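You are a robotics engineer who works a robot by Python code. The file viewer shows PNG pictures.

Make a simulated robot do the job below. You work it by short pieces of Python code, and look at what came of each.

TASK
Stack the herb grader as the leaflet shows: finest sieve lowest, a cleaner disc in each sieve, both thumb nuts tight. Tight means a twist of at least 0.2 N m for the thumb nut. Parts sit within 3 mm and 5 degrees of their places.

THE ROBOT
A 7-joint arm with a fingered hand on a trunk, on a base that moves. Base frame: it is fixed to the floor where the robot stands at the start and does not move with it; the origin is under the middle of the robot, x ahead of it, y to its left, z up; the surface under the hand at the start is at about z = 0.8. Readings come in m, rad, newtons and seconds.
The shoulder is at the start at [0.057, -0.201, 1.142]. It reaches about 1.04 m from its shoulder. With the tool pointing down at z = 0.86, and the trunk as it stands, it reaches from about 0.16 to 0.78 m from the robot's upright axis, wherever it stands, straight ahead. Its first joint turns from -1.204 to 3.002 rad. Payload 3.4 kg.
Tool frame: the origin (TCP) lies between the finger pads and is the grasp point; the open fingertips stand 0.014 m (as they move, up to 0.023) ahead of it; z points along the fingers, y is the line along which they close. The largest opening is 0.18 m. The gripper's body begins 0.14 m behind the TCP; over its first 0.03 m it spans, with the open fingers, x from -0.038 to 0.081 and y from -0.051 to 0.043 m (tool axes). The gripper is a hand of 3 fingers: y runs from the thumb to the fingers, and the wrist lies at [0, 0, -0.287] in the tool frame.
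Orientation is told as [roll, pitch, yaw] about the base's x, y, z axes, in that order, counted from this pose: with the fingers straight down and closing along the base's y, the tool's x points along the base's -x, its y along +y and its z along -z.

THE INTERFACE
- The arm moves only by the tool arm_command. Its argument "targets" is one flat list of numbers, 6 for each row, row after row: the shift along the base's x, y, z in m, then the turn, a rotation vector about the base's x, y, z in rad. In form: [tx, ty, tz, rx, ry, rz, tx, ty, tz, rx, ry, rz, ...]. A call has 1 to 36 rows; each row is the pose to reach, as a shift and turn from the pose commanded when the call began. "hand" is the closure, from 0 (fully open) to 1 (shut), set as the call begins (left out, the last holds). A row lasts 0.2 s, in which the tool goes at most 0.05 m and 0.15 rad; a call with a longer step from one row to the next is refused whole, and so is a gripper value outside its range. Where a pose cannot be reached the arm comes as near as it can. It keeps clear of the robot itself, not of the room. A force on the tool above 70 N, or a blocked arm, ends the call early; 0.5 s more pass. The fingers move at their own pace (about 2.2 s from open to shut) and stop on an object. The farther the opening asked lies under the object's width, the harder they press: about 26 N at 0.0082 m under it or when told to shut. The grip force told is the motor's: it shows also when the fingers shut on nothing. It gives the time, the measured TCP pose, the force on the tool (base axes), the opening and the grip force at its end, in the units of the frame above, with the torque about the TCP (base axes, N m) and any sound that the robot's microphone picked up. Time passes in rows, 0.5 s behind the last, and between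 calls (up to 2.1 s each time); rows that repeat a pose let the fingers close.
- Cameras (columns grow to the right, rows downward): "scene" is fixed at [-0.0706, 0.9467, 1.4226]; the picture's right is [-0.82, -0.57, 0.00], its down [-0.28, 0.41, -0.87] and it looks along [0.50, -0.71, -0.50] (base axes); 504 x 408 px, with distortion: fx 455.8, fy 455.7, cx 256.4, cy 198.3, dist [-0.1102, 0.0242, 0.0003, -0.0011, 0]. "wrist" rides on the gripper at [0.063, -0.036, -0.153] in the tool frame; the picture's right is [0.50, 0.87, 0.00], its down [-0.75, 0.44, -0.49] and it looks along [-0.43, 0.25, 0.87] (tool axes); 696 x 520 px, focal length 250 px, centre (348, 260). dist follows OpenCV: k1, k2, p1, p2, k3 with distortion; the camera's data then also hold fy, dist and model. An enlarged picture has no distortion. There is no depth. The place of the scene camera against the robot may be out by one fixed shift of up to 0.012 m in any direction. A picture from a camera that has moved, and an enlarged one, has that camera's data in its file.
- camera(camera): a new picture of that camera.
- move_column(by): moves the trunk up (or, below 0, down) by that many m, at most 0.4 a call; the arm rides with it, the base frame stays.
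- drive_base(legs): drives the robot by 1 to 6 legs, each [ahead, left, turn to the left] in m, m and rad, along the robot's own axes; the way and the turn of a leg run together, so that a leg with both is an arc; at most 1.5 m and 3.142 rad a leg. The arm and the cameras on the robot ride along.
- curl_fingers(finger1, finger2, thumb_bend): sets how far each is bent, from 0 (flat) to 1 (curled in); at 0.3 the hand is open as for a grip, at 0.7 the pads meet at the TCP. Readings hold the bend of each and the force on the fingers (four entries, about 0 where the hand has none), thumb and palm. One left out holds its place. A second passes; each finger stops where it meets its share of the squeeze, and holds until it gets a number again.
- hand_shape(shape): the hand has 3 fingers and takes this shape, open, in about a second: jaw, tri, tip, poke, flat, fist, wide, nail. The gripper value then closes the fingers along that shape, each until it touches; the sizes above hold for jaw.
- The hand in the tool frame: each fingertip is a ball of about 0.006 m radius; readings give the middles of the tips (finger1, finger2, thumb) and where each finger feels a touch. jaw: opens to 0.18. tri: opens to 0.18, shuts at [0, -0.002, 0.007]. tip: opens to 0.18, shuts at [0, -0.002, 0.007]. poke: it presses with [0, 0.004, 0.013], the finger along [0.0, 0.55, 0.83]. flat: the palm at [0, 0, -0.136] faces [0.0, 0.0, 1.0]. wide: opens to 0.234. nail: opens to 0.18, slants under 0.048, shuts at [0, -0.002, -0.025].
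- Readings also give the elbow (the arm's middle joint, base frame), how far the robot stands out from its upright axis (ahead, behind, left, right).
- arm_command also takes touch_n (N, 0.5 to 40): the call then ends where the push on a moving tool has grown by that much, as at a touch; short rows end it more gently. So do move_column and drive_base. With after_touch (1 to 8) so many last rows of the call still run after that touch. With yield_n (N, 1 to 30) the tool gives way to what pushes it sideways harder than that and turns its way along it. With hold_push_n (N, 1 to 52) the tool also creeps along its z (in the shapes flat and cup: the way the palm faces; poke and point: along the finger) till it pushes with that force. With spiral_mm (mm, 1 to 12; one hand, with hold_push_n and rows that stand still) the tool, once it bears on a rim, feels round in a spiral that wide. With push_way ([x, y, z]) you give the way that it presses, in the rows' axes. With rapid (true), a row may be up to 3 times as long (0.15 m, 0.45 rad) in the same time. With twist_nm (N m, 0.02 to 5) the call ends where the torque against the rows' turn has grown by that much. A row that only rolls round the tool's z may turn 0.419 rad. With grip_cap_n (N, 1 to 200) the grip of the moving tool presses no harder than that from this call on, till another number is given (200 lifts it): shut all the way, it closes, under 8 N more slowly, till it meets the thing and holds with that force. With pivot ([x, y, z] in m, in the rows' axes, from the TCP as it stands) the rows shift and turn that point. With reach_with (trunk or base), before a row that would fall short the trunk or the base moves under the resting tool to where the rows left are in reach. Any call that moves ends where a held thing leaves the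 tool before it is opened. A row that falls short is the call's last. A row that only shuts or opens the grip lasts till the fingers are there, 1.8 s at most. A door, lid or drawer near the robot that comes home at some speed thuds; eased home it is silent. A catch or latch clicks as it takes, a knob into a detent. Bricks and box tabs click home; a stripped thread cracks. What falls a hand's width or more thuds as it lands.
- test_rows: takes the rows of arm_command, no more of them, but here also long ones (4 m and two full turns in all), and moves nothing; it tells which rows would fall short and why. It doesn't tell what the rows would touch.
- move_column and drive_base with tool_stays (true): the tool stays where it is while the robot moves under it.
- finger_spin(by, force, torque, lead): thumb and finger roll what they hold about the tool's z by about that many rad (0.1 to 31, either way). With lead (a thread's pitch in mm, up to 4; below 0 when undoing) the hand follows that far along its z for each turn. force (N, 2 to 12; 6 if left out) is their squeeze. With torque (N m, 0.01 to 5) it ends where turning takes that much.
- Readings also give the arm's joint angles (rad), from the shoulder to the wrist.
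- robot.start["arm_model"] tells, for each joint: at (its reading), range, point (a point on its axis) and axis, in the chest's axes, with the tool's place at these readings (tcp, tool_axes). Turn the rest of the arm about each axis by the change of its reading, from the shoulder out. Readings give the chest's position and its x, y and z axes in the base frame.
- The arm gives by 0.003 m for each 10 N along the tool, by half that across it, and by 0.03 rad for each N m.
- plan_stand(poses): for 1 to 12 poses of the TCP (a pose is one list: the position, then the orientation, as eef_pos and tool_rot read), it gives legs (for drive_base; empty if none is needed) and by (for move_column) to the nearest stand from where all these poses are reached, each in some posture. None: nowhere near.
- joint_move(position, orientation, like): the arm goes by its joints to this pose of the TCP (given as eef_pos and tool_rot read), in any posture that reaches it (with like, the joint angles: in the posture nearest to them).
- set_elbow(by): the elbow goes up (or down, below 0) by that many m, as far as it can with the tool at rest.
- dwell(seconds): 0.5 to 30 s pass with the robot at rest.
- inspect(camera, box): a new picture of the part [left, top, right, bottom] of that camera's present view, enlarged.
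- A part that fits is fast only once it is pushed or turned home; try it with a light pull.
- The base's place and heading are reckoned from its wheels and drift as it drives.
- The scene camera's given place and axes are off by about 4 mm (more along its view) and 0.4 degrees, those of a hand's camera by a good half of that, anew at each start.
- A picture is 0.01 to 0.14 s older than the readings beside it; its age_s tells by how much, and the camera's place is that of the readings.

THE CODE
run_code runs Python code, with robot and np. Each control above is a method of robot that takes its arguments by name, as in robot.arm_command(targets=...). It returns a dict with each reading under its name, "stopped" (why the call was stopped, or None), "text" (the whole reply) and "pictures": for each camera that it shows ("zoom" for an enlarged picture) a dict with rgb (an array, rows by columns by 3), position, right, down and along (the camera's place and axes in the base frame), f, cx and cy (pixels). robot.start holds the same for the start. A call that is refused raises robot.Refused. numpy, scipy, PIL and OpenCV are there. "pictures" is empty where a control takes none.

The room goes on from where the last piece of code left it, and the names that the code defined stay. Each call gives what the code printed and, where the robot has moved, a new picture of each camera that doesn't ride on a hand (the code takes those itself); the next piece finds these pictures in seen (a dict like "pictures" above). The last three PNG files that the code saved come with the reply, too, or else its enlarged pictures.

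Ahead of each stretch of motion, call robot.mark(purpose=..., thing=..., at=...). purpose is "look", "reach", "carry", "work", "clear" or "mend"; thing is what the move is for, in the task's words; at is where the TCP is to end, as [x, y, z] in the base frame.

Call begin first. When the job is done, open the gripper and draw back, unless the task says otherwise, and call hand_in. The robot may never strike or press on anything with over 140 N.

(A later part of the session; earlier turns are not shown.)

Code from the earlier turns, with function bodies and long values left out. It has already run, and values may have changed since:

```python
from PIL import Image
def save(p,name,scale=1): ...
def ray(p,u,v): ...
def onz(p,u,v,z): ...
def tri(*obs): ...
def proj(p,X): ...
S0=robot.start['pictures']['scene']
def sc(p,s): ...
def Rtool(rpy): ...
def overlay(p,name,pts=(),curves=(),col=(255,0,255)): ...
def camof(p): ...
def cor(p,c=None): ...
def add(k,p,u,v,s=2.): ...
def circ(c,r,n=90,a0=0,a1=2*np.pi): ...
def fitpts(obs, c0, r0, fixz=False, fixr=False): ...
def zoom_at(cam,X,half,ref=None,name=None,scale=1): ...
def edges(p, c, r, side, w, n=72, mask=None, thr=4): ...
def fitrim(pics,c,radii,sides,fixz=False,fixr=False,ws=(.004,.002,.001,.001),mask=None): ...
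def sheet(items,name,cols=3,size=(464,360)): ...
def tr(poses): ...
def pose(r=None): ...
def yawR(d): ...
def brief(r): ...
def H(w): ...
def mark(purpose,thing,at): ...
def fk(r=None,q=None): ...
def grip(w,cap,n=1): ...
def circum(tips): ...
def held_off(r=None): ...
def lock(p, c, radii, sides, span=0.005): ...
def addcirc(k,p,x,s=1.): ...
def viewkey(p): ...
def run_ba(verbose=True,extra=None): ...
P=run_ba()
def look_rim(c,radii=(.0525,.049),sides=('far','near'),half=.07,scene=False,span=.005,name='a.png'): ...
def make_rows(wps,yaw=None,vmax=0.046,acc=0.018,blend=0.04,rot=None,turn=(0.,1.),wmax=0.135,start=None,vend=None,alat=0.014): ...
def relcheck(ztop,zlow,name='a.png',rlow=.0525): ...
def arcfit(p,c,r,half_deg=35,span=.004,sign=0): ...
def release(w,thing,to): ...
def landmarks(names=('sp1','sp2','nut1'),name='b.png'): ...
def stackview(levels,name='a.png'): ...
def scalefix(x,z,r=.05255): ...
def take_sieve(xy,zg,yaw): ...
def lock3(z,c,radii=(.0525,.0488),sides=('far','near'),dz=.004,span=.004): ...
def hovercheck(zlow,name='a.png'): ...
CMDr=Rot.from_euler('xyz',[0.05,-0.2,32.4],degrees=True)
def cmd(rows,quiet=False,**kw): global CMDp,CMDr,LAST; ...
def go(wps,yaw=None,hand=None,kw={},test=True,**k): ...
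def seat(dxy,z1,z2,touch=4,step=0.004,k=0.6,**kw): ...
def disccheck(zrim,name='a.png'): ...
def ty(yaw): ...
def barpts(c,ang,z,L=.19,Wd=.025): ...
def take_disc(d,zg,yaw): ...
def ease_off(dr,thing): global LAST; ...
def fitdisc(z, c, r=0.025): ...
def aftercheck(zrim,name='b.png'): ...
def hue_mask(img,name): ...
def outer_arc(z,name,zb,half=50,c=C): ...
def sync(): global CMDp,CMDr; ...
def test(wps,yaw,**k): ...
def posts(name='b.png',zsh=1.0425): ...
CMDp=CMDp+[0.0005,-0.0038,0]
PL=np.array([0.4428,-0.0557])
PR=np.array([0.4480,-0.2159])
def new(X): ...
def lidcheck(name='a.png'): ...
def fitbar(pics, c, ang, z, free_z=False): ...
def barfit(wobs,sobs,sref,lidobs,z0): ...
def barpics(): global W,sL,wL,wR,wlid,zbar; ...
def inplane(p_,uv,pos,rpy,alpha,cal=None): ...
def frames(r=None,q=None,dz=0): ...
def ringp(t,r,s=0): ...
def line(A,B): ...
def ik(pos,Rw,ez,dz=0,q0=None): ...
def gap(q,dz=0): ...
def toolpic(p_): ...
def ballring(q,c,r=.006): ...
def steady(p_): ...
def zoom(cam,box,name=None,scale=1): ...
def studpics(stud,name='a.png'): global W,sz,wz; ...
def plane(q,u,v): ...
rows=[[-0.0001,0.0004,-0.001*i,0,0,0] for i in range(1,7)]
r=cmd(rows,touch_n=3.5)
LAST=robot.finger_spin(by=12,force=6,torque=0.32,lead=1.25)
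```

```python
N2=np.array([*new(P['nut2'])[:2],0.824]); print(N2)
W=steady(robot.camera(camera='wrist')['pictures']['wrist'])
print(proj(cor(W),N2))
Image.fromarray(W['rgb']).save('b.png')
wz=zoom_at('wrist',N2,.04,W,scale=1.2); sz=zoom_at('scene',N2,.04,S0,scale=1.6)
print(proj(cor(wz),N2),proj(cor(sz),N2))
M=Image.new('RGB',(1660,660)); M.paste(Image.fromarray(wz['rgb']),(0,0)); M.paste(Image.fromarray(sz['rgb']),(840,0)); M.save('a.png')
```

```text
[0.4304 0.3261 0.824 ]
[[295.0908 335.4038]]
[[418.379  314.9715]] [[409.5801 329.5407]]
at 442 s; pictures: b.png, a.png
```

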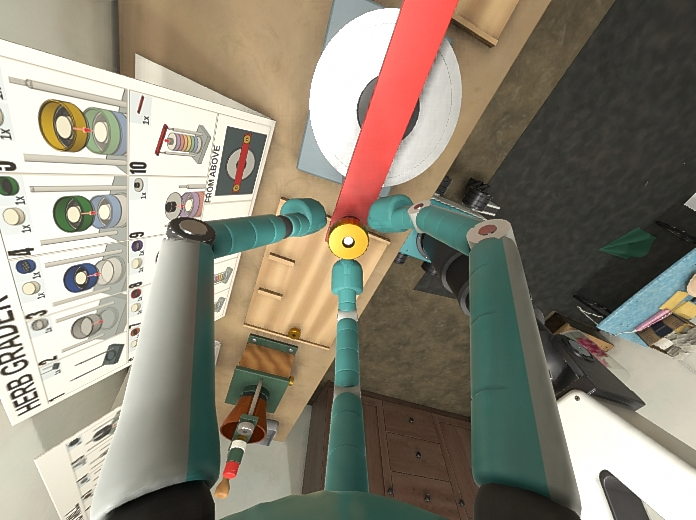

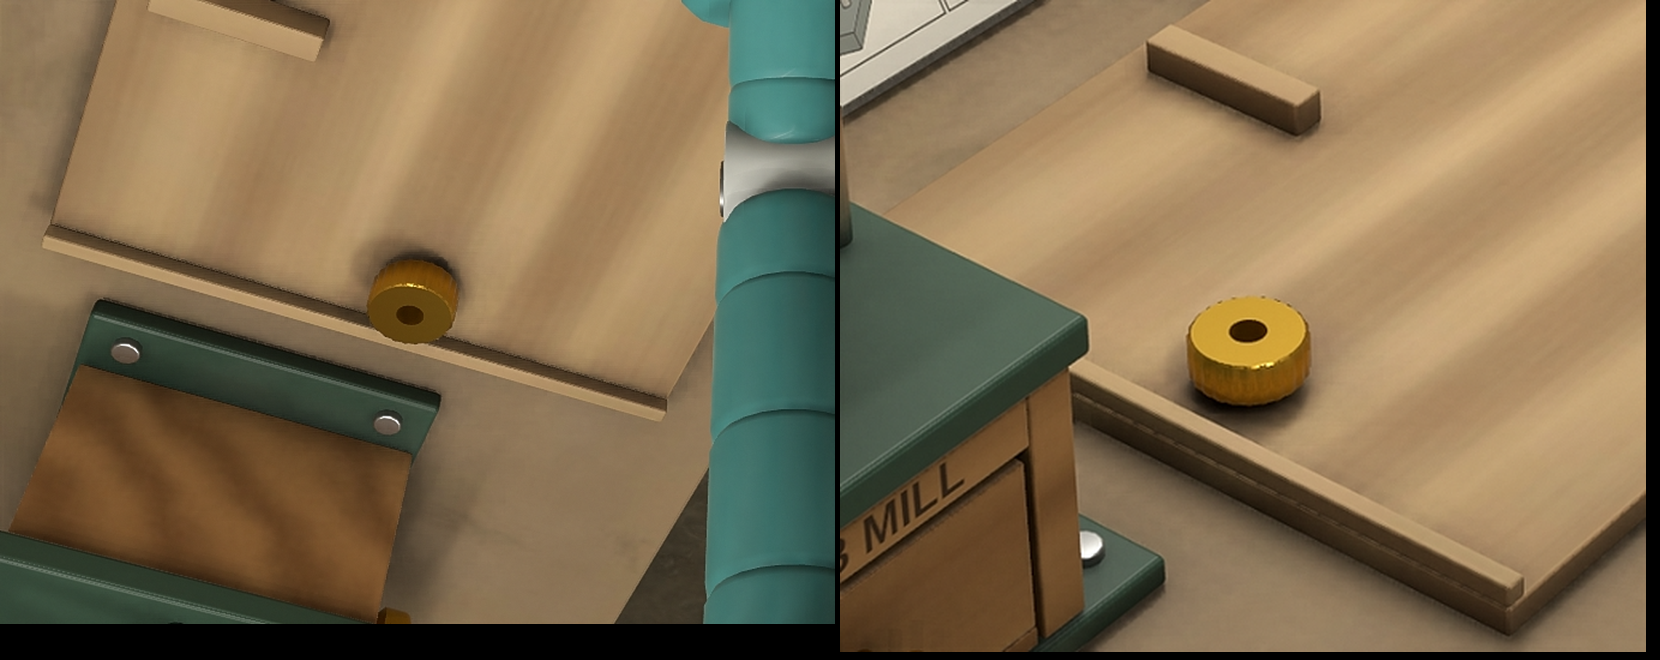

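```python
X,e=tri((cor(wz),410,315),(cor(sz),407,331)); print(X,e, onz(cor(wz),410,315,.824), onz(cor(sz),407,331,.824))
N2=np.array([0.4320,0.3265,0.824])
wps=[(CMDp[0],CMDp[1],1.125),(0.435,0.20,1.05),(N2[0],N2[1]-0.004,0.93),(N2[0],N2[1],0.865)]
print(test(wps,120,blend=[0.03,0.12,0.05],turn=(0.1,0.8)))
rows=make_rows(wps,120,start=(CMDp,CMDr),blend=[0.03,0.12,0.05],turn=(0.1,0.8)); print(np.round(rows[:,:3]+CMDp,3))
```

```text
[0.432  0.3266 0.8237] [0.001, 0.001] [0.4329 0.3271 0.824 ] [0.4306 0.3269 0.824 ]
every row is in reach
[[ 0.445 -0.056  1.092]
 [ 0.445 -0.052  1.112]
 [ 0.444 -0.039  1.118]
 [ 0.443 -0.012  1.112]
 [ 0.442  0.029  1.1  ]
 [ 0.44   0.073  1.087]
 [ 0.438  0.116  1.074]
 [ 0.437  0.159  1.057]
 [ 0.435  0.2    1.036]
 [ 0.434  0.238  1.011]
 [ 0.433  0.271  0.98 ]
 [ 0.433  0.302  0.948]
 [ 0.432  0.32   0.911]
 [ 0.432  0.326  0.879]
 [ 0.432  0.326  0.865]]
at 442 s; pictures: scene
```

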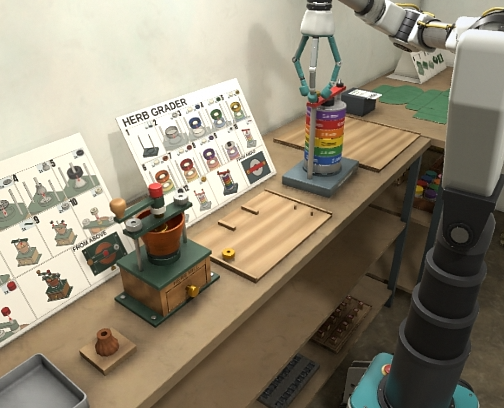

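```python
for ez in(1.1,1.2,1.3):
    q,e=ik(np.array([0.432,0.3265,0.826]),yawR(120),ez); p_,a_,Rt=frames(q=q); print(np.round(q,2),round(e,4),gap(q),np.round(p_[3],3))
mark('reach','thumb nut 2',(N2[0],N2[1],0.826))
wps=[(CMDp[0]-0.001,CMDp[1],1.13),(0.435,0.20,1.05),(N2[0],N2[1]-0.004,0.93),(N2[0],N2[1],0.858)]
r=go(wps,120,hand=H(0.039),blend=[0.025,0.12,0.05],turn=(0.1,0.8))
print(r['joint angles'],r['elbow'],r['fingertips'])
W=steady(robot.camera(camera='wrist')['pictures']['wrist'])
wz=zoom_at('wrist',N2,.035,W,scale=1.2); sz=zoom_at('scene',N2+[0,0,.015],.04,S0,scale=1.6)
pm,_=pose(); print(proj(cor(wz),[*pm[:2],.824]),proj(cor(sz),[*pm[:2],.824]))
M=Image.new('RGB',(1660,660)); M.paste(Image.fromarray(wz['rgb']),(0,0)); M.paste(Image.fromarray(sz['rgb']),(840,0)); M.save('a.png')
```

```text
[ 1.18 -0.06 -1.39  1.33 -2.04  1.66  0.79] 0.0 (array([0.321, 0.265, 0.293, 0.085, 0.322, 0.333]), array([255.,  -5.])) [ 0.378 -0.025  1.1  ]
[ 1.48 -0.08 -1.79  1.31 -1.63  1.34  0.87] 0.0 (array([0.325, 0.277, 0.294, 0.121, 0.322, 0.333]), array([260.,  13.])) [ 0.405 -0.018  1.2  ]
[ 1.78 -0.21 -2.2   1.32 -1.18  0.99  0.82] 0.0 (array([0.322, 0.283, 0.291, 0.216, 0.322, 0.333]), array([257.,  33.])) [0.397 0.024 1.3  ]
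t 445.9 pos [0.4317 0.3269 0.8613] rot [  0.     0.17 119.98] F [0.4, 0.2, -0.1] M [0.02, -0.03, 0.04] w 0.0394 gf 0.1 STOP: None
   err [-0.0003  0.0004  0.0033] [-0.15 -0.09 -0.02]
[1.478, -0.061, -1.688, 1.353, -1.672, 1.44, 0.892] [0.406, -0.0257, 1.2025] [[0.0221, 0.0129, 0.0065], [-0.0215, 0.0132, 0.007], [-0.0003, -0.0261, 0.0065]]
[[419.518  316.4911]] [[412.5247 387.2381]]
at 446 s; pictures: scene, a.png
```

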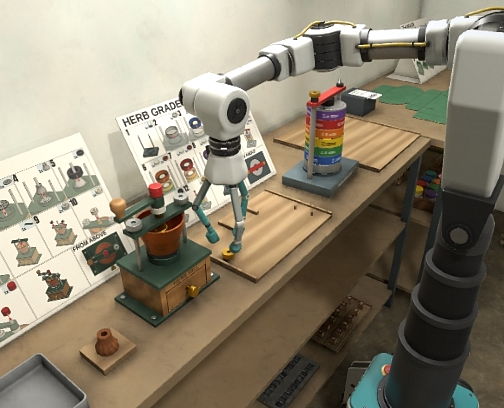

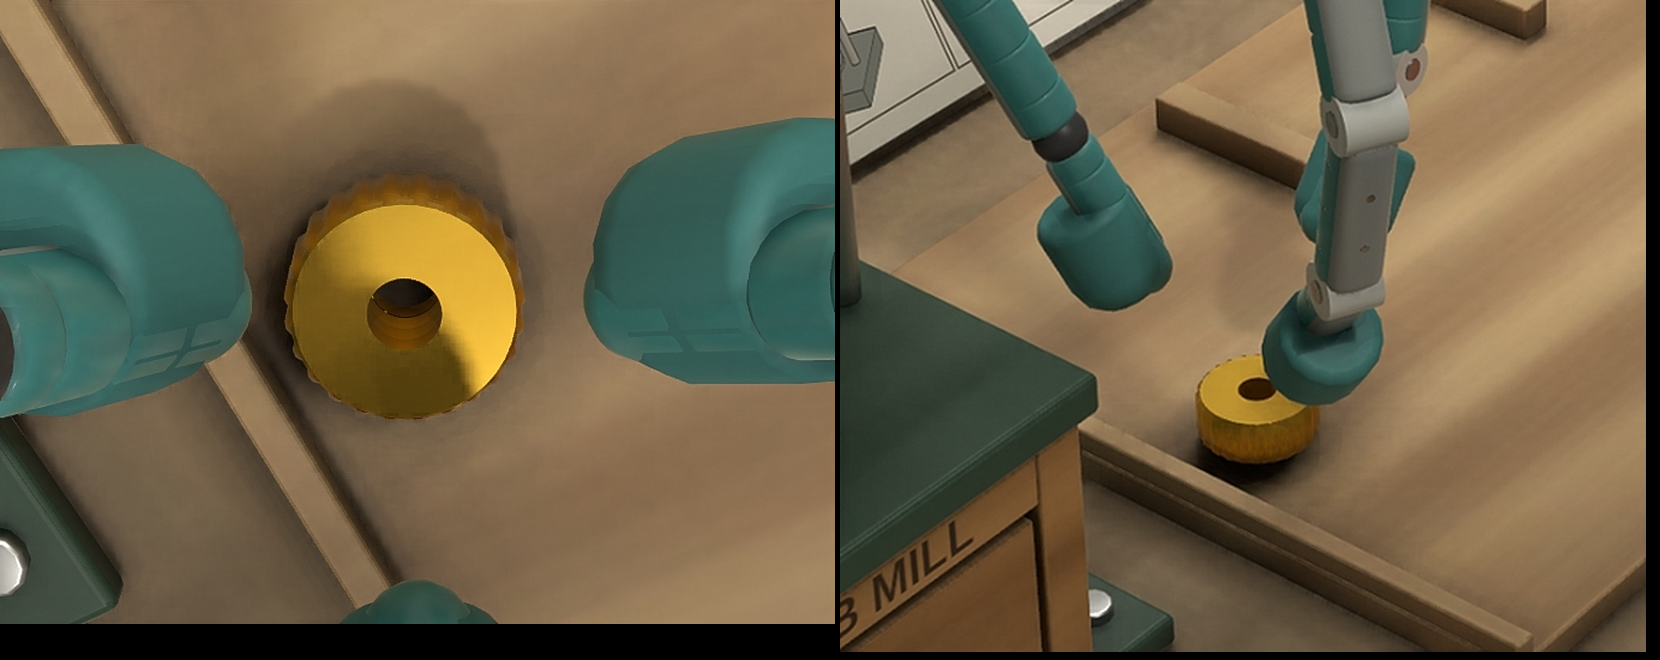

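```python
Xn=onz(cor(wz),404,314,.824); Xs=onz(cor(sz),1257-840,389,.824); print(Xn,Xs,pm)
tg=np.array([0.4322,0.3277])
err=pm-CMDp
mark('reach','thumb nut 2',(*tg,0.826))
r=go([(tg[0]-0.5*err[0],tg[1]-0.5*err[1],0.8265-0.7*err[2])],acc=0.008,kw=dict(touch_n=4))
print(r['elbow'],r['finger forces'])
if r['stopped'] is None:
    grip(0.016,6); print(held_off())
W=steady(robot.camera(camera='wrist')['pictures']['wrist'])
wz=zoom_at('wrist',N2,.03,W,scale=1.2); sz=zoom_at('scene',N2,.03,S0,scale=1.6)
pm,_=pose(); print(proj(cor(wz),[*pm[:2],.824]),proj(cor(sz),[*pm[:2],.824]))
M=Image.new('RGB',(1660,660)); M.paste(Image.fromarray(wz['rgb']),(0,0)); M.paste(Image.fromarray(sz['rgb']),(840,0)); M.save('a.png')
```

```text
[0.4329 0.3283 0.824 ] [0.4305 0.3269 0.824 ] [0.4317 0.3269 0.8613]
t 447.8 pos [0.4309 0.3288 0.826 ] rot [  0.     0.17 119.98] F [-0.8, -0.1, 0.0] M [0.0, 0.0, 0.04] w 0.0394 gf 0.1 STOP: None
   err [-0.0015  0.0013  0.0018] [-0.15 -0.09 -0.02]
[0.4027, -0.0203, 1.1817] [0.1, 0.1, 0.1, 0.0, 0.0, 0.1]
t 448.9 pos [0.431  0.3288 0.8259] rot [  0.     0.17 119.98] F [0.1, -0.1, 0.3] M [0.0, 0.02, 0.0] w 0.0265 gf 5.8 STOP: None
   err [-0.0014  0.0013  0.0017] [-0.15 -0.09 -0.02]
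ff [4.7, 4.8, 0.0, 0.1, 4.8, 0.0] tips [[0.0144, 0.0087, 0.0062], [-0.0139, 0.0089, 0.0063], [0.0004, -0.0181, 0.0062]]
(array([0.0009, 0.0003]), np.float64(0.017172385472280068))
[[404.9336 334.7236]] [[409.8691 334.5457]]
at 449 s; pictures: scene, a.png
```

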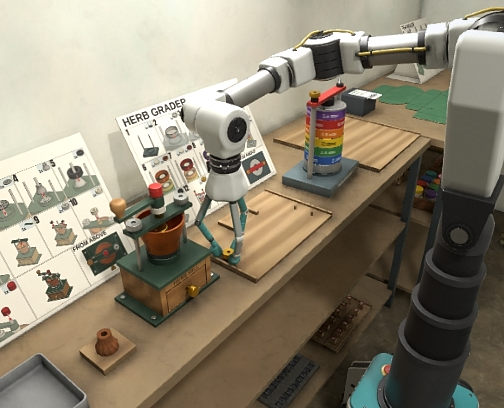

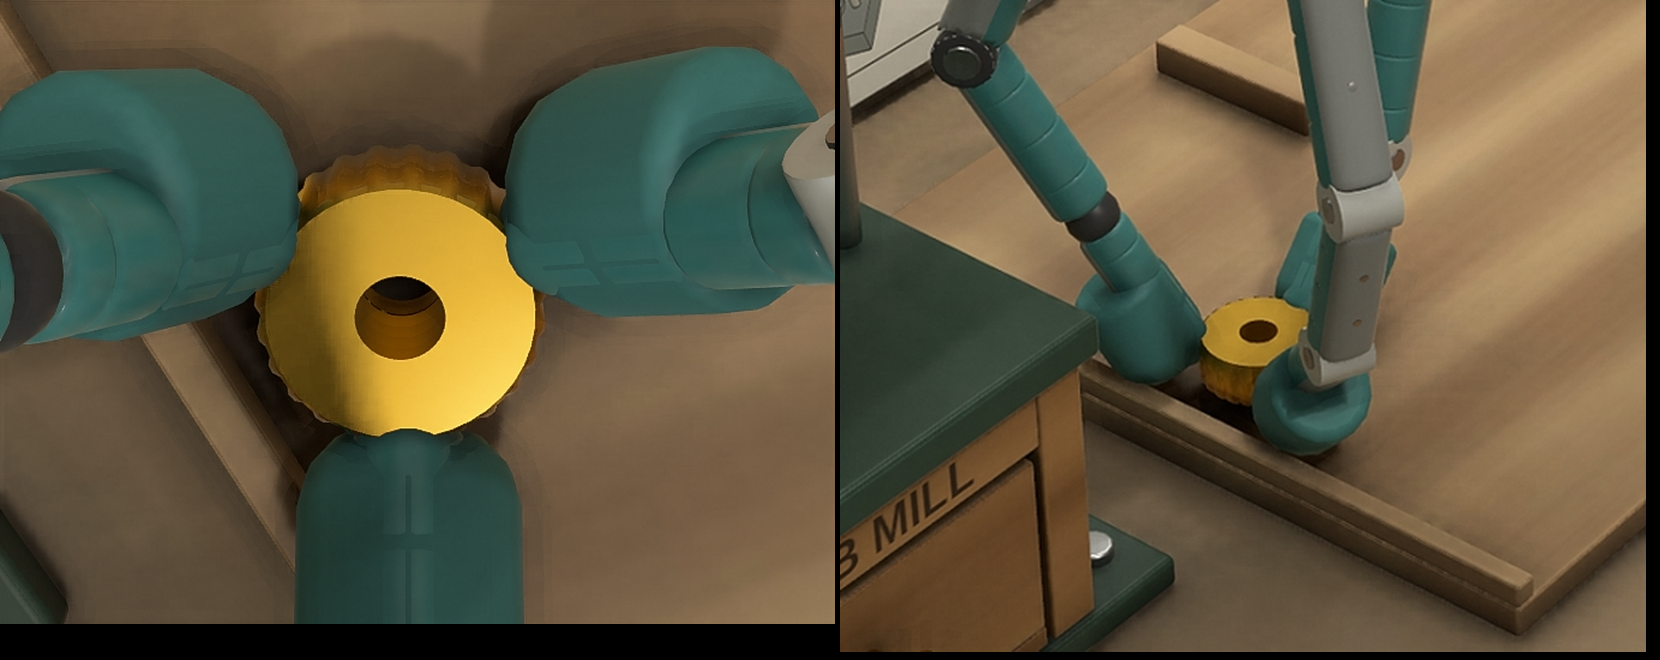

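```python
tg=np.array([0.4484,-0.2158])
mark('carry','thumb nut 2 onto the right stud',(*tg,1.088))
wps=[(CMDp[0],CMDp[1]-0.004,0.95),(0.437,0.12,1.14),(tg[0],tg[1],1.135),(tg[0],tg[1],1.099)]
kw=dict(blend=[0.09,0.12,0.035],turn=(0.12,0.88))
rows=make_rows(wps,270,start=(CMDp,CMDr),**kw); print(np.round(np.c_[rows[:,:3]+CMDp,np.degrees(rows[:,5])],3))
r=go(wps,270,**kw)
print(r['joint angles'],r['elbow'],r['finger forces'],held_off()); print([l for l in r['text'].split('\n') if 'allow' in l])
studpics(PR)
for z in [1.0746,1.0628,1.080,1.096]:
    print(z,proj(cor(wz),[*PR[:2],z]),proj(cor(sz),[*PR[:2],z]))
print(PR)
```

```text
[[  0.432   0.327   0.84    0.   ]
 [  0.432   0.326   0.872   0.   ]
 [  0.433   0.318   0.915   0.344]
 [  0.433   0.303   0.952   7.787]
 [  0.433   0.285   0.981  15.248]
 [  0.434   0.265   1.004  22.709]
 [  0.434   0.245   1.023  30.17 ]
 [  0.435   0.226   1.041  37.63 ]
 [  0.435   0.207   1.059  45.091]
 [  0.435   0.189   1.075  52.552]
 [  0.436   0.17    1.089  60.013]
 [  0.436   0.15    1.101  67.474]
 [  0.437   0.129   1.112  74.935]
 [  0.438   0.107   1.121  82.396]
 [  0.438   0.085   1.128  89.857]
 [  0.439   0.061   1.133  97.318]
 [  0.44    0.037   1.137 104.779]
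 [  0.441   0.012   1.138 112.24 ]
 [  0.442  -0.015   1.138 119.701]
 [  0.443  -0.042   1.138 127.162]
 [  0.444  -0.073   1.137 134.623]
 [  0.445  -0.107   1.137 142.084]
 [  0.446  -0.147   1.136 149.531]
 [  0.447  -0.184   1.135 150.   ]
 [  0.448  -0.205   1.129 150.   ]
 [  0.448  -0.215   1.112 150.   ]
 [  0.448  -0.216   1.099 150.   ]]
t 455.6 pos [ 0.4454 -0.2158  1.1004] rot [ -0.06  -0.11 -89.95] F [0.3, -0.3, -0.5] M [-0.01, 0.0, 0.01] w 0.0262 gf 6.4 STOP: None
   err [-0.003   0.      0.0014] [-0.11  0.06  0.05]
[1.775, 1.216, -1.417, 1.803, -1.442, 1.868, -2.545] [0.1833, -0.4275, 1.2869] [4.7, 4.7, 0.1, 0.1, 4.7, 0.0] (array([-0.0005, -0.0001]), np.float64(0.017585758442558004))
["joints allow a turn about the tool's z of: [5.585, -0.349]"]
1.0746 [[454.3651 284.3697]] [[443.307  431.8473]]
1.0628 [[453.702  240.7144]] [[434.3344 529.966 ]]
1.08 [[454.6929 305.9483]] [[447.4415 386.6358]]
1.096 [[455.7686 376.7721]] [[459.7977 251.518 ]]
[ 0.448  -0.2159]
at 456 s; pictures: scene, a.png
```

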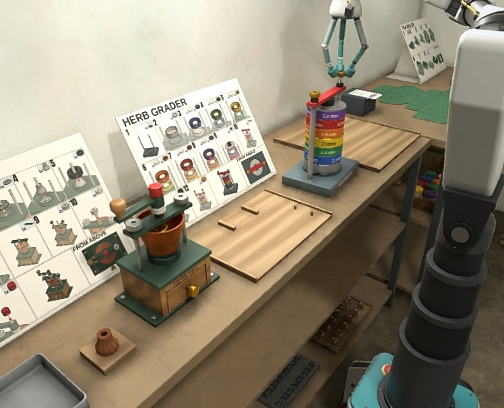

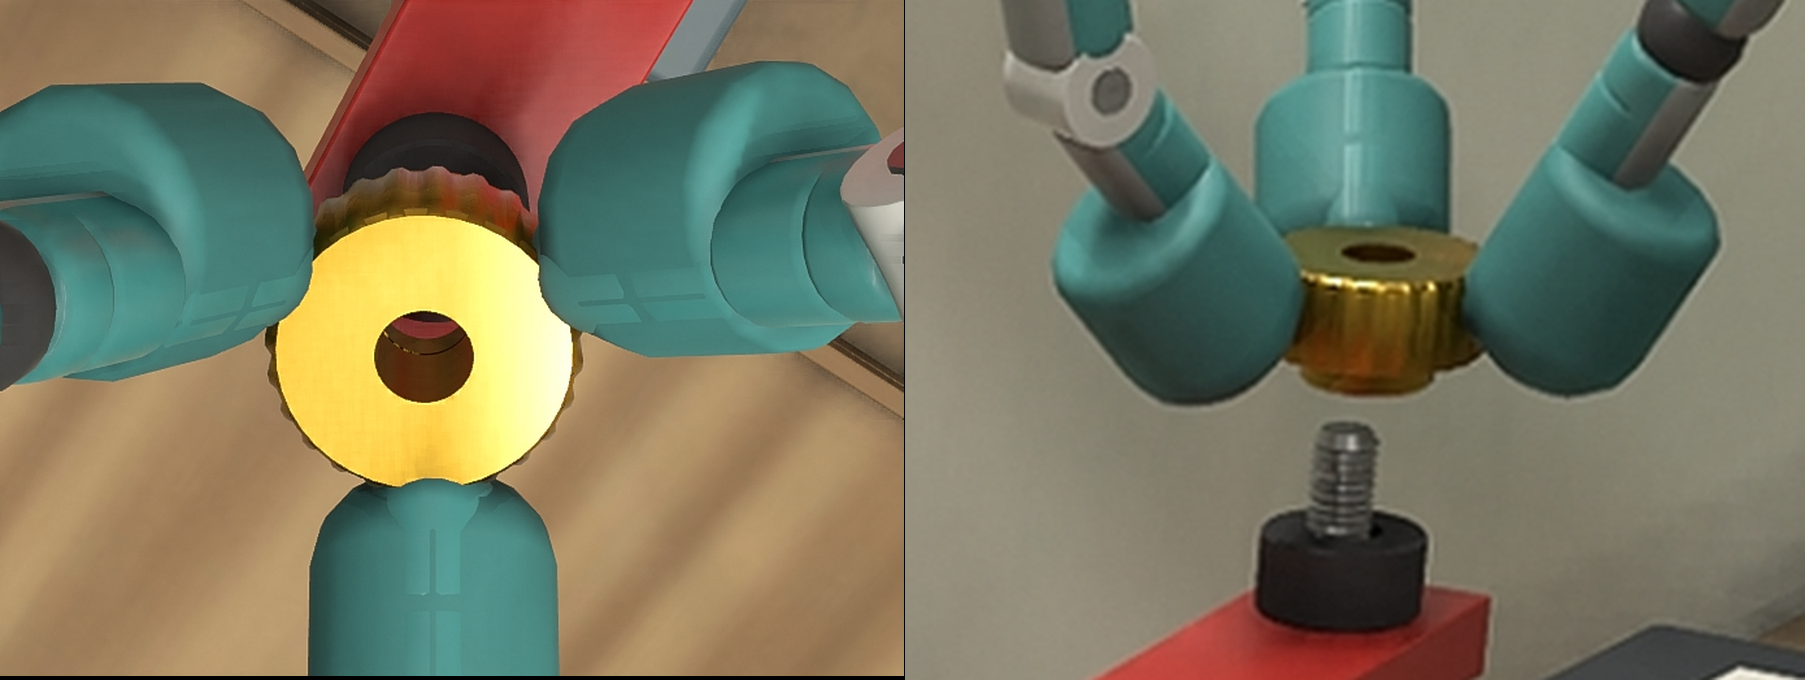

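```python
qw,qs=cor(wz),cor(sz)
N,e=tri((qw,424,357),(qs,473,253)); print('nut top',N,e, onz(qw,424,357,1.0975),onz(qw,424,357,1.0965))
a=onz(qw,436,139,1.0628); d=a[:2]-qw['position'][:2]; d/=np.linalg.norm(d); print(a,d,a[:2]+d*0.00977)
a=onz(qw,435,112,1.0525); print(a,a[:2]+d*0.00977)
for nm,(u,v) in dict(studtop=(442,432),studlow=(436,530),spacer=(438,530),hub=(462,380),bore=(473,253)).items():
    n,c=plane(qs,u,v); print(nm,n, c-n@PR[:2])
for nm,(u,v) in dict(spacer=(436,236),bore=(424,357)).items():
    n,c=plane(qw,u,v); print(nm,n, c-n@PR[:2])
im=Image.fromarray(wz['rgb']).crop((320,90,560,260)).resize((1200,850),Image.LANCZOS)
Image.fromarray(np.clip((np.asarray(im)/255.)**0.5*255,0,255).astype('uint8')).save('b.png')
```

```text
nut top [ 0.4452 -0.2152  1.0963] [0.0007, 0.0007] [ 0.4443 -0.215   1.0975] [ 0.4445 -0.2154  1.0965]
[ 0.441  -0.2074  1.0628] [ 0.4921 -0.8705] [ 0.4458 -0.2159]
[ 0.4411 -0.2078  1.0525] [ 0.4459 -0.2163]
studtop [0.9137 0.4065] 0.00015195957452551756
studlow [0.9138 0.4062] -0.00019702266570398308
spacer [0.9139 0.406 ] -0.00043313915410198023
hub [0.9142 0.4052] -0.0016350584008368307
bore [0.9142 0.4052] -0.0015537112250004759
spacer [0.87  0.493] -0.0018368859207096855
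bore [0.8768 0.4809] -0.002851719730860902
at 456 s; pictures: b.png
```

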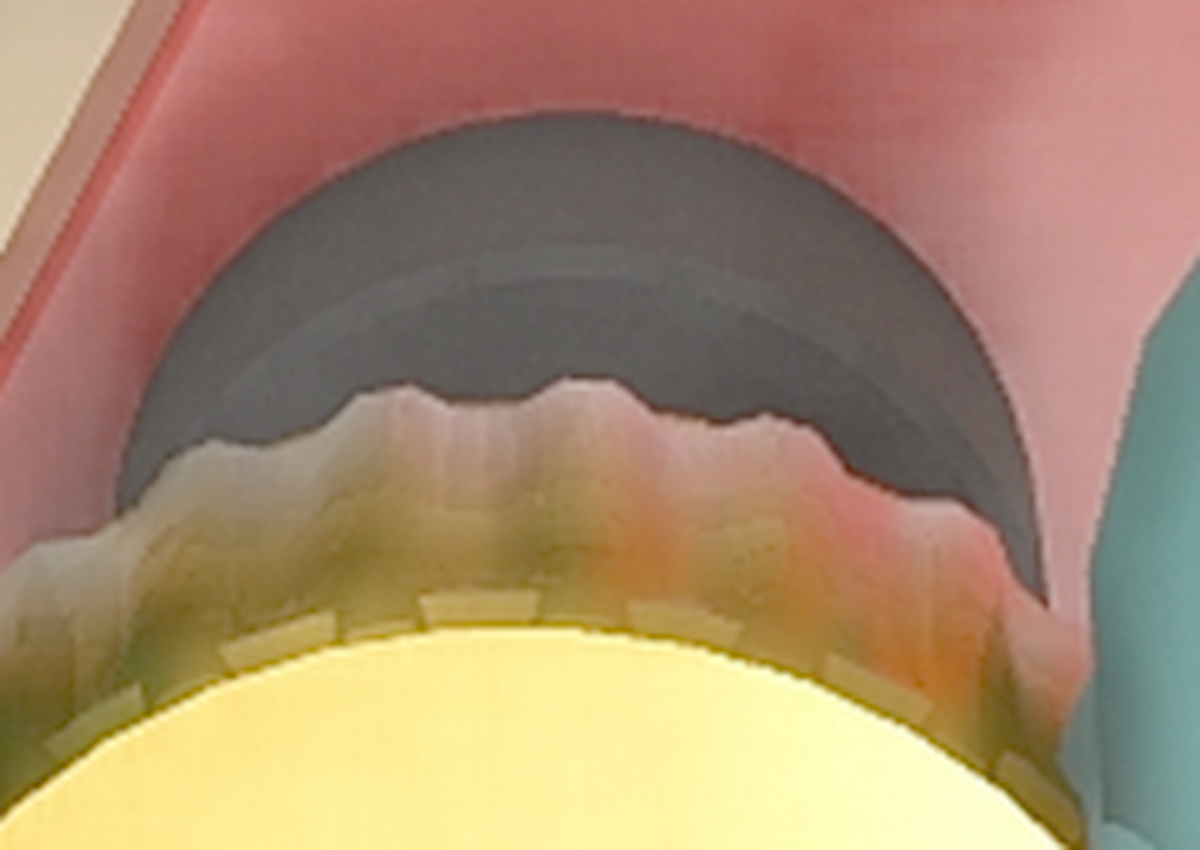

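```python
T=np.array([0.4472,-0.2164])
mark('carry','thumb nut 2 onto the right stud',(*T,1.0878))
pm,_=pose()
d=T-pm[:2]+0.4*(pm-CMDp)[:2]
r=cmd([[*(d*0.7),-0.002,0,0,0],[*d,-0.004,0,0,0]],touch_n=3)
pm,_=pose(); print(T-pm[:2])
if r['stopped'] is None:
    d=0.8*(T-pm[:2]); 
    n=7; dz=1.084-CMDp[2]
    rows=[[*(d*min(1,i/1.5)),dz*i/n,0,0,0] for i in range(1,n+1)]
    r=cmd(rows,touch_n=3.5)
print(r['finger forces'],r['fingertips'],held_off())
studpics(PR)
for z in [1.0746,1.0628]:
    print(z,proj(cor(wz),[*PR[:2],z]),proj(cor(sz),[*PR[:2],z]))
```

```text
t 456.4 pos [ 0.4483 -0.2162  1.0965] rot [ -0.06  -0.11 -89.95] F [0.1, 0.8, -0.5] M [0.02, 0.01, -0.02] w 0.0253 gf 5.8 STOP: None
   err [-0.0007  0.0002  0.0015] [-0.11  0.06  0.05]
[-0.0011 -0.0002]
t 458.7 pos [ 0.4467 -0.2157  1.0886] rot [ -0.06  -0.11 -89.95] F [2.0, 0.5, 1.4] M [-0.01, -0.01, 0.02] w 0.0249 gf 6.1 STOP: stopped in row 7: the force on the tool changed by as much as was asked; the commanded pose now lies on the row's line, as far along as the tool got
   err [-0.0014  0.0009  0.    ] [-0.11  0.06  0.05]
[5.5, 5.5, 0.1, 0.0, 4.0, 0.0] [[0.0148, 0.0106, 0.0067], [-0.0149, 0.0086, 0.0066], [-0.0006, -0.0171, 0.0062]] (array([0.0004, 0.0006]), np.float64(0.017519078464979236))
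1.0746 [[458.0649 335.199 ]] [[452.4349 332.8662]]
1.0628 [[458.0043 286.8256]] [[443.4293 431.3452]]
at 459 s; pictures: scene, a.png
```

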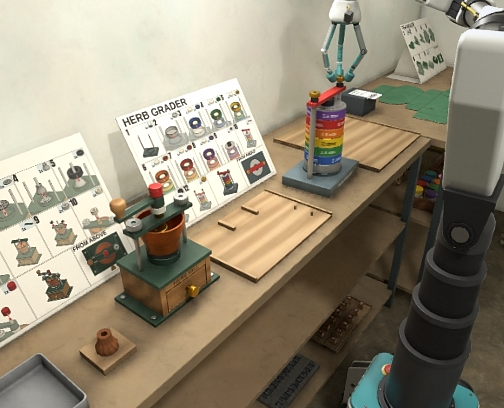

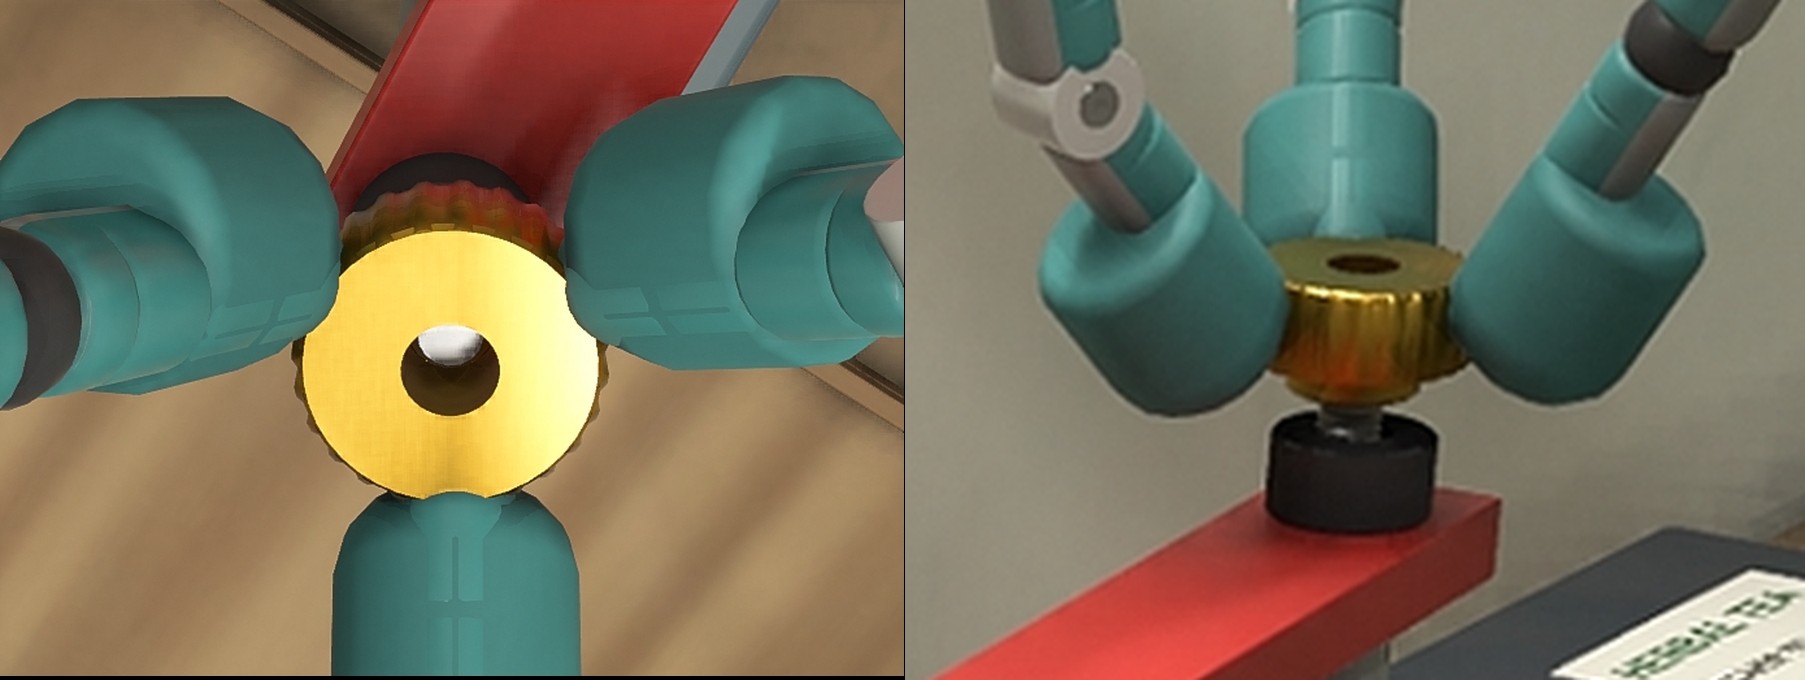

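```python
def prof(tot,wmax=0.40,acc=0.14):
    for n in range(2,37):
        v=np.array([min(wmax,acc*(i+1),acc*(n-i)) for i in range(n)])
        if v.sum()>=abs(tot): return np.cumsum(v)/v.sum()*tot
def allow(r=None):
    r=r or LAST
    return r.get("joints allow a turn about the tool's z of")
def nutz(stud):
    studpics(stud)
print(allow(),LAST['joint angles'])
b0=(sz,)
mark('work','thumb nut 2: screw down',(0.4472,-0.2158,1.0875))
a=prof(5.4); rows=[[0,0,0,0,0,-x] for x in a]
r=cmd(rows,hold_push_n=2,twist_nm=0.25)
print(r['text'])
studpics(PR)
for z in [1.0746,1.0628]:
    print(z,proj(cor(wz),[*PR[:2],z]),proj(cor(sz),[*PR[:2],z]))
```

```text
[5.585, -0.349] [1.752, 1.225, -1.421, 1.813, -1.456, 1.841, -2.548]
t 462.6 pos [ 0.446  -0.2144  1.0857] rot [  0.06   0.   -39.19] F [2.7, 1.4, 0.6] M [0.01, -0.03, 0.05] w 0.0252 gf 5.9 STOP: None
   err [0. 0. 0.] [0. 0. 0.]
t: 462.6
eef_pos: [0.446, -0.2144, 1.0857]
tool_rot: [0.001, 0.0, -0.684]
force: [2.7, 1.4, 0.6]
moment: [0.01, -0.03, 0.05]
gripper_width: 0.0252
gripper_force: 5.9
shape: tip
bend: [0.66, 0.65, 0.64]
finger forces: [5.3, 6.0, 0.0, 0.0, 3.4, 0.0]
fingertips: [[0.0138, 0.0091, 0.008], [-0.0153, 0.0101, 0.0076], [-0.0006, -0.0171, 0.0062]]
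touch: [[0.011, 0.0079, 0.0071], [-0.0113, 0.0085, 0.0064], [-0.0007, -0.0129, 0.0057]]
joint angles: [1.656, 1.222, -1.307, 1.817, -1.478, 1.869, 2.855]
elbow: [0.1823, -0.4273, 1.2693]
joints allow a turn about the tool's z of: [0.175, -5.76]
trunk travel left (down, up): [-0.359, 0.184]
robot x, y, heading: [-0.0001, 0.1248, -0.012]
stands out: [0.542, 0.262, 0.26, 0.634]
chest position: [0.0125, 0.1204, 1.2531]
chest axes: [[0.9993, -0.0126, -0.0344], [0.0128, 0.9999, 0.0051], [0.0343, -0.0055, 0.9994]]
1.0746 [[457.2599 346.3564]] [[454.4349 308.4662]]
1.0628 [[458.173  296.1487]] [[445.4293 406.9452]]
at 463 s; pictures: scene, a.png
```

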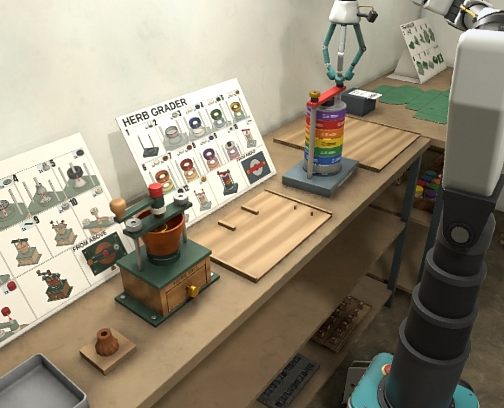

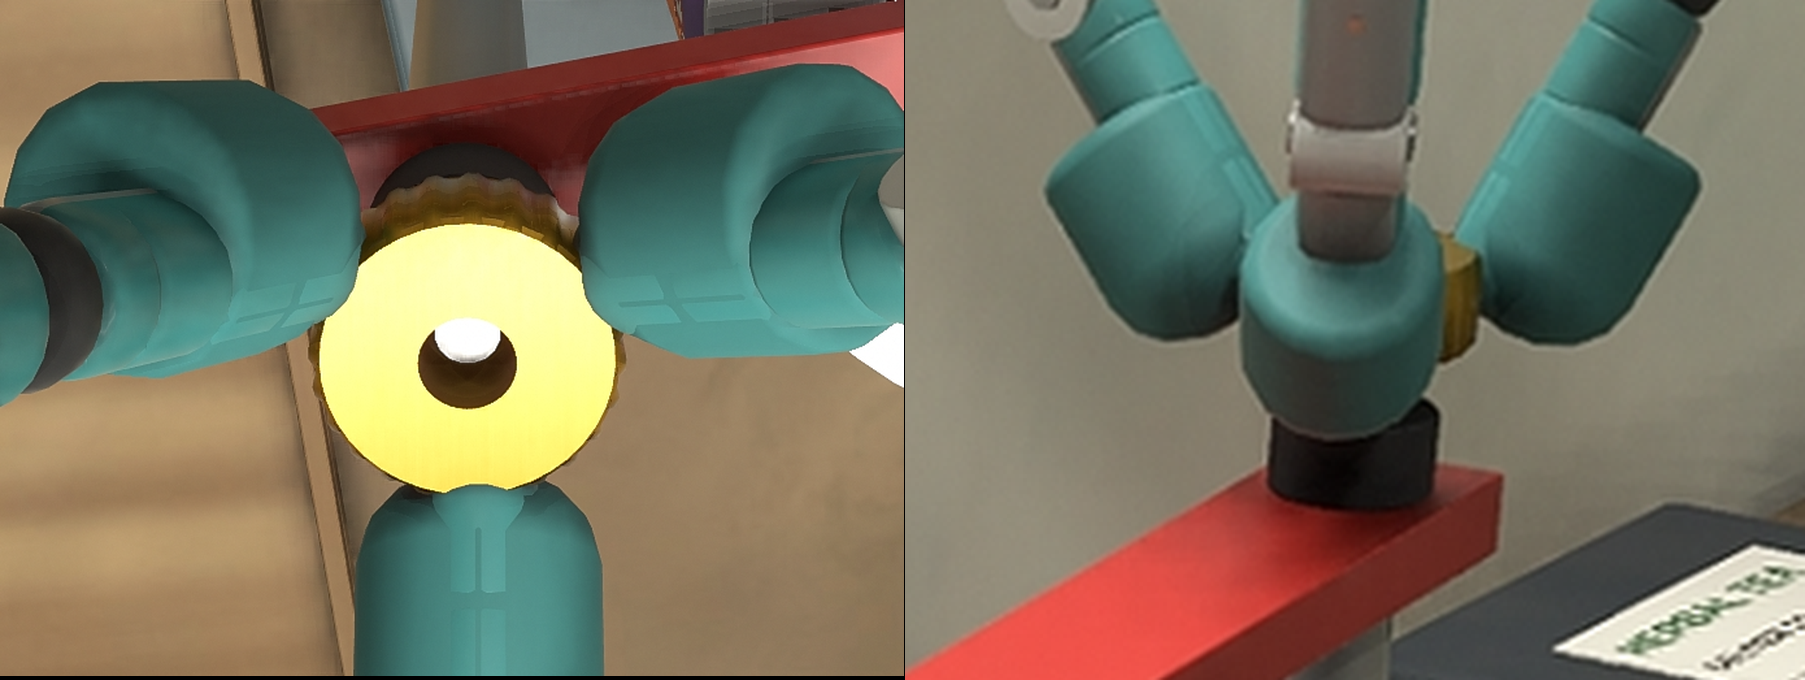

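```python
print(held_off())
CEN=np.array([0.4472,-0.2148])
def wind(ztarget,amount=None):
    pm,_=pose(); back=amount or (-allow()[1]-0.06)
    d=np.r_[CEN-pm[:2],ztarget-pm[2]]
    a=prof(back); rows=[[0,0,0,0,0,0]]+[[*d,0,0,x] for x in a]
    return cmd(rows,hand=H(0.035))
def stroke(cap=6,tw=0.12,amount=None):
    tot=amount or allow()[0]-0.08
    a=prof(tot); dz=-tot/2/np.pi*0.00125
    rows=[[0,0,0,0,0,0]]+[[0,0,dz/2,0,0,-x] for x in a[:-1]]+[[0,0,dz,0,0,-a[-1]]]
    return cmd(rows,hand=H(0.016),grip_cap_n=cap,twist_nm=tw)
mark('work','thumb nut 2: screw down',(*CEN,1.0815))
r=wind(1.0853); print(allow(),r['finger forces'])
r=stroke(); print(allow(),r['finger forces'],held_off())
studpics(PR)
for z in [1.0746,1.0628]:
    print(z,proj(cor(wz),[*PR[:2],z]),proj(cor(sz),[*PR[:2],z]))
```

```text
(array([ 0.001 , -0.0005]), np.float64(0.017323358545511796))
t 467.6 pos [ 0.4469 -0.2163  1.0858] rot [  0.     0.23 -72.65] F [-0.2, 0.1, 0.3] M [-0.03, 0.0, 0.02] w 0.0344 gf 0.0 STOP: None
   err [-0.0003 -0.0015  0.0005] [ 0.2   0.12 -0.05]
[5.76, 0.0] [0.1, 0.0, 0.0, 0.1, 0.0, 0.1]
t 472.2 pos [ 0.4465 -0.2155  1.085 ] rot [ -0.17   0.23 -37.99] F [-0.7, -0.8, -0.3] M [-0.04, 0.02, 0.0] w 0.0233 gf 4.4 STOP: None
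   err [-0.0007 -0.0007  0.0008] [-0.04  0.32  0.06]
[0.175, -5.76] [4.6, 4.5, 0.0, 0.0, 4.9, 0.1] (array([0.0001, 0.    ]), np.float64(0.01726538568929795))
1.0746 [[460.2919 351.17  ]] [[454.4349 302.4662]]
1.0628 [[460.8076 301.4984]] [[445.4293 400.9452]]
at 472 s; pictures: scene, a.png
```

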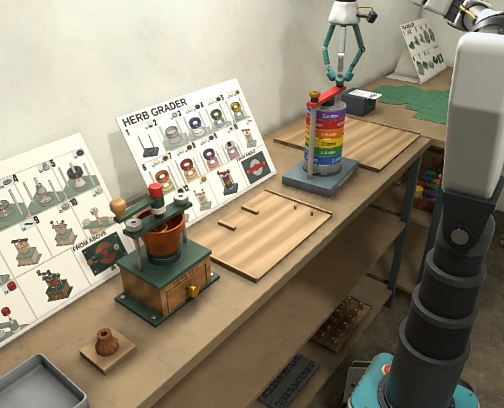

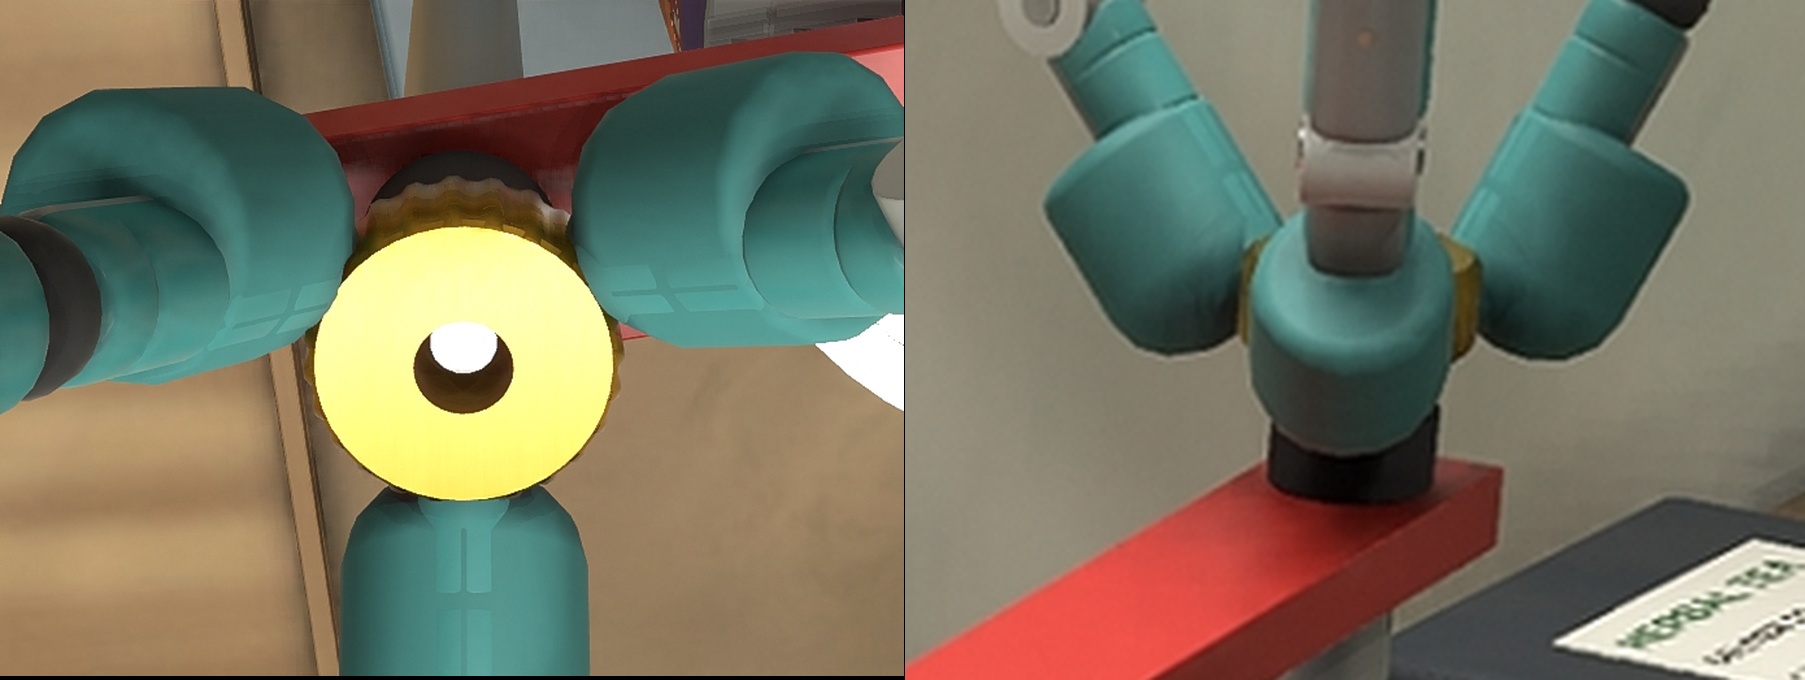

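```python
CEN=np.array([0.4468,-0.2155])
for zt in (1.0848,1.0837):
    r=wind(zt)
    r=stroke(); print(allow(),r['finger forces'],held_off())
    if r['stopped']: break
studpics(PR)
for z in [1.0746,1.0628]:
    print(z,proj(cor(wz),[*PR[:2],z]),proj(cor(sz),[*PR[:2],z]))
```

```text
t 477.4 pos [ 0.4466 -0.2155  1.0851] rot [  0.06   0.4  -71.33] F [0.2, 0.2, 0.3] M [-0.01, 0.01, 0.0] w 0.0338 gf 0.2 STOP: None
   err [-0.0009 -0.0007  0.0011] [0.38 0.13 0.13]
t 482.1 pos [ 0.4475 -0.2152  1.0827] rot [  0.     0.11 -36.73] F [0.0, -1.0, 0.4] M [-0.02, 0.03, 0.06] w 0.0217 gf 4.3 STOP: None
   err [ 0.     -0.0004 -0.0001] [0.02 0.13 0.17]
[0.175, -5.76] [4.2, 4.0, 0.0, 0.1, 4.8, 0.0] (array([-0.0002,  0.0007]), np.float64(0.017260634562061804))
t 487.1 pos [ 0.4481 -0.2151  1.0832] rot [ -0.23   0.46 -70.24] F [-1.0, 0.5, 0.1] M [-0.01, -0.01, -0.03] w 0.0348 gf 0.1 STOP: None
   err [ 0.0013 -0.     -0.0006] [0.33 0.42 0.07]
t 491.9 pos [ 0.448  -0.2162  1.082 ] rot [ -0.23   0.29 -45.89] F [-2.6, 1.2, 0.6] M [0.04, 0.0, 0.01] w 0.0247 gf 6.0 STOP: None
   err [ 0.0012 -0.0011 -0.0007] [ 0.01  0.41 -0.17]
[0.0, -5.934] [6.2, 4.6, 0.1, 0.1, 4.9, 0.0] (array([0.    , 0.0009]), np.float64(0.017869339955654664))
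1.0746 [[457.6097 363.8744]] [[457.6109 277.4725]]
1.0628 [[457.8959 313.606 ]] [[448.5942 376.0716]]
at 492 s; pictures: scene, a.png
```

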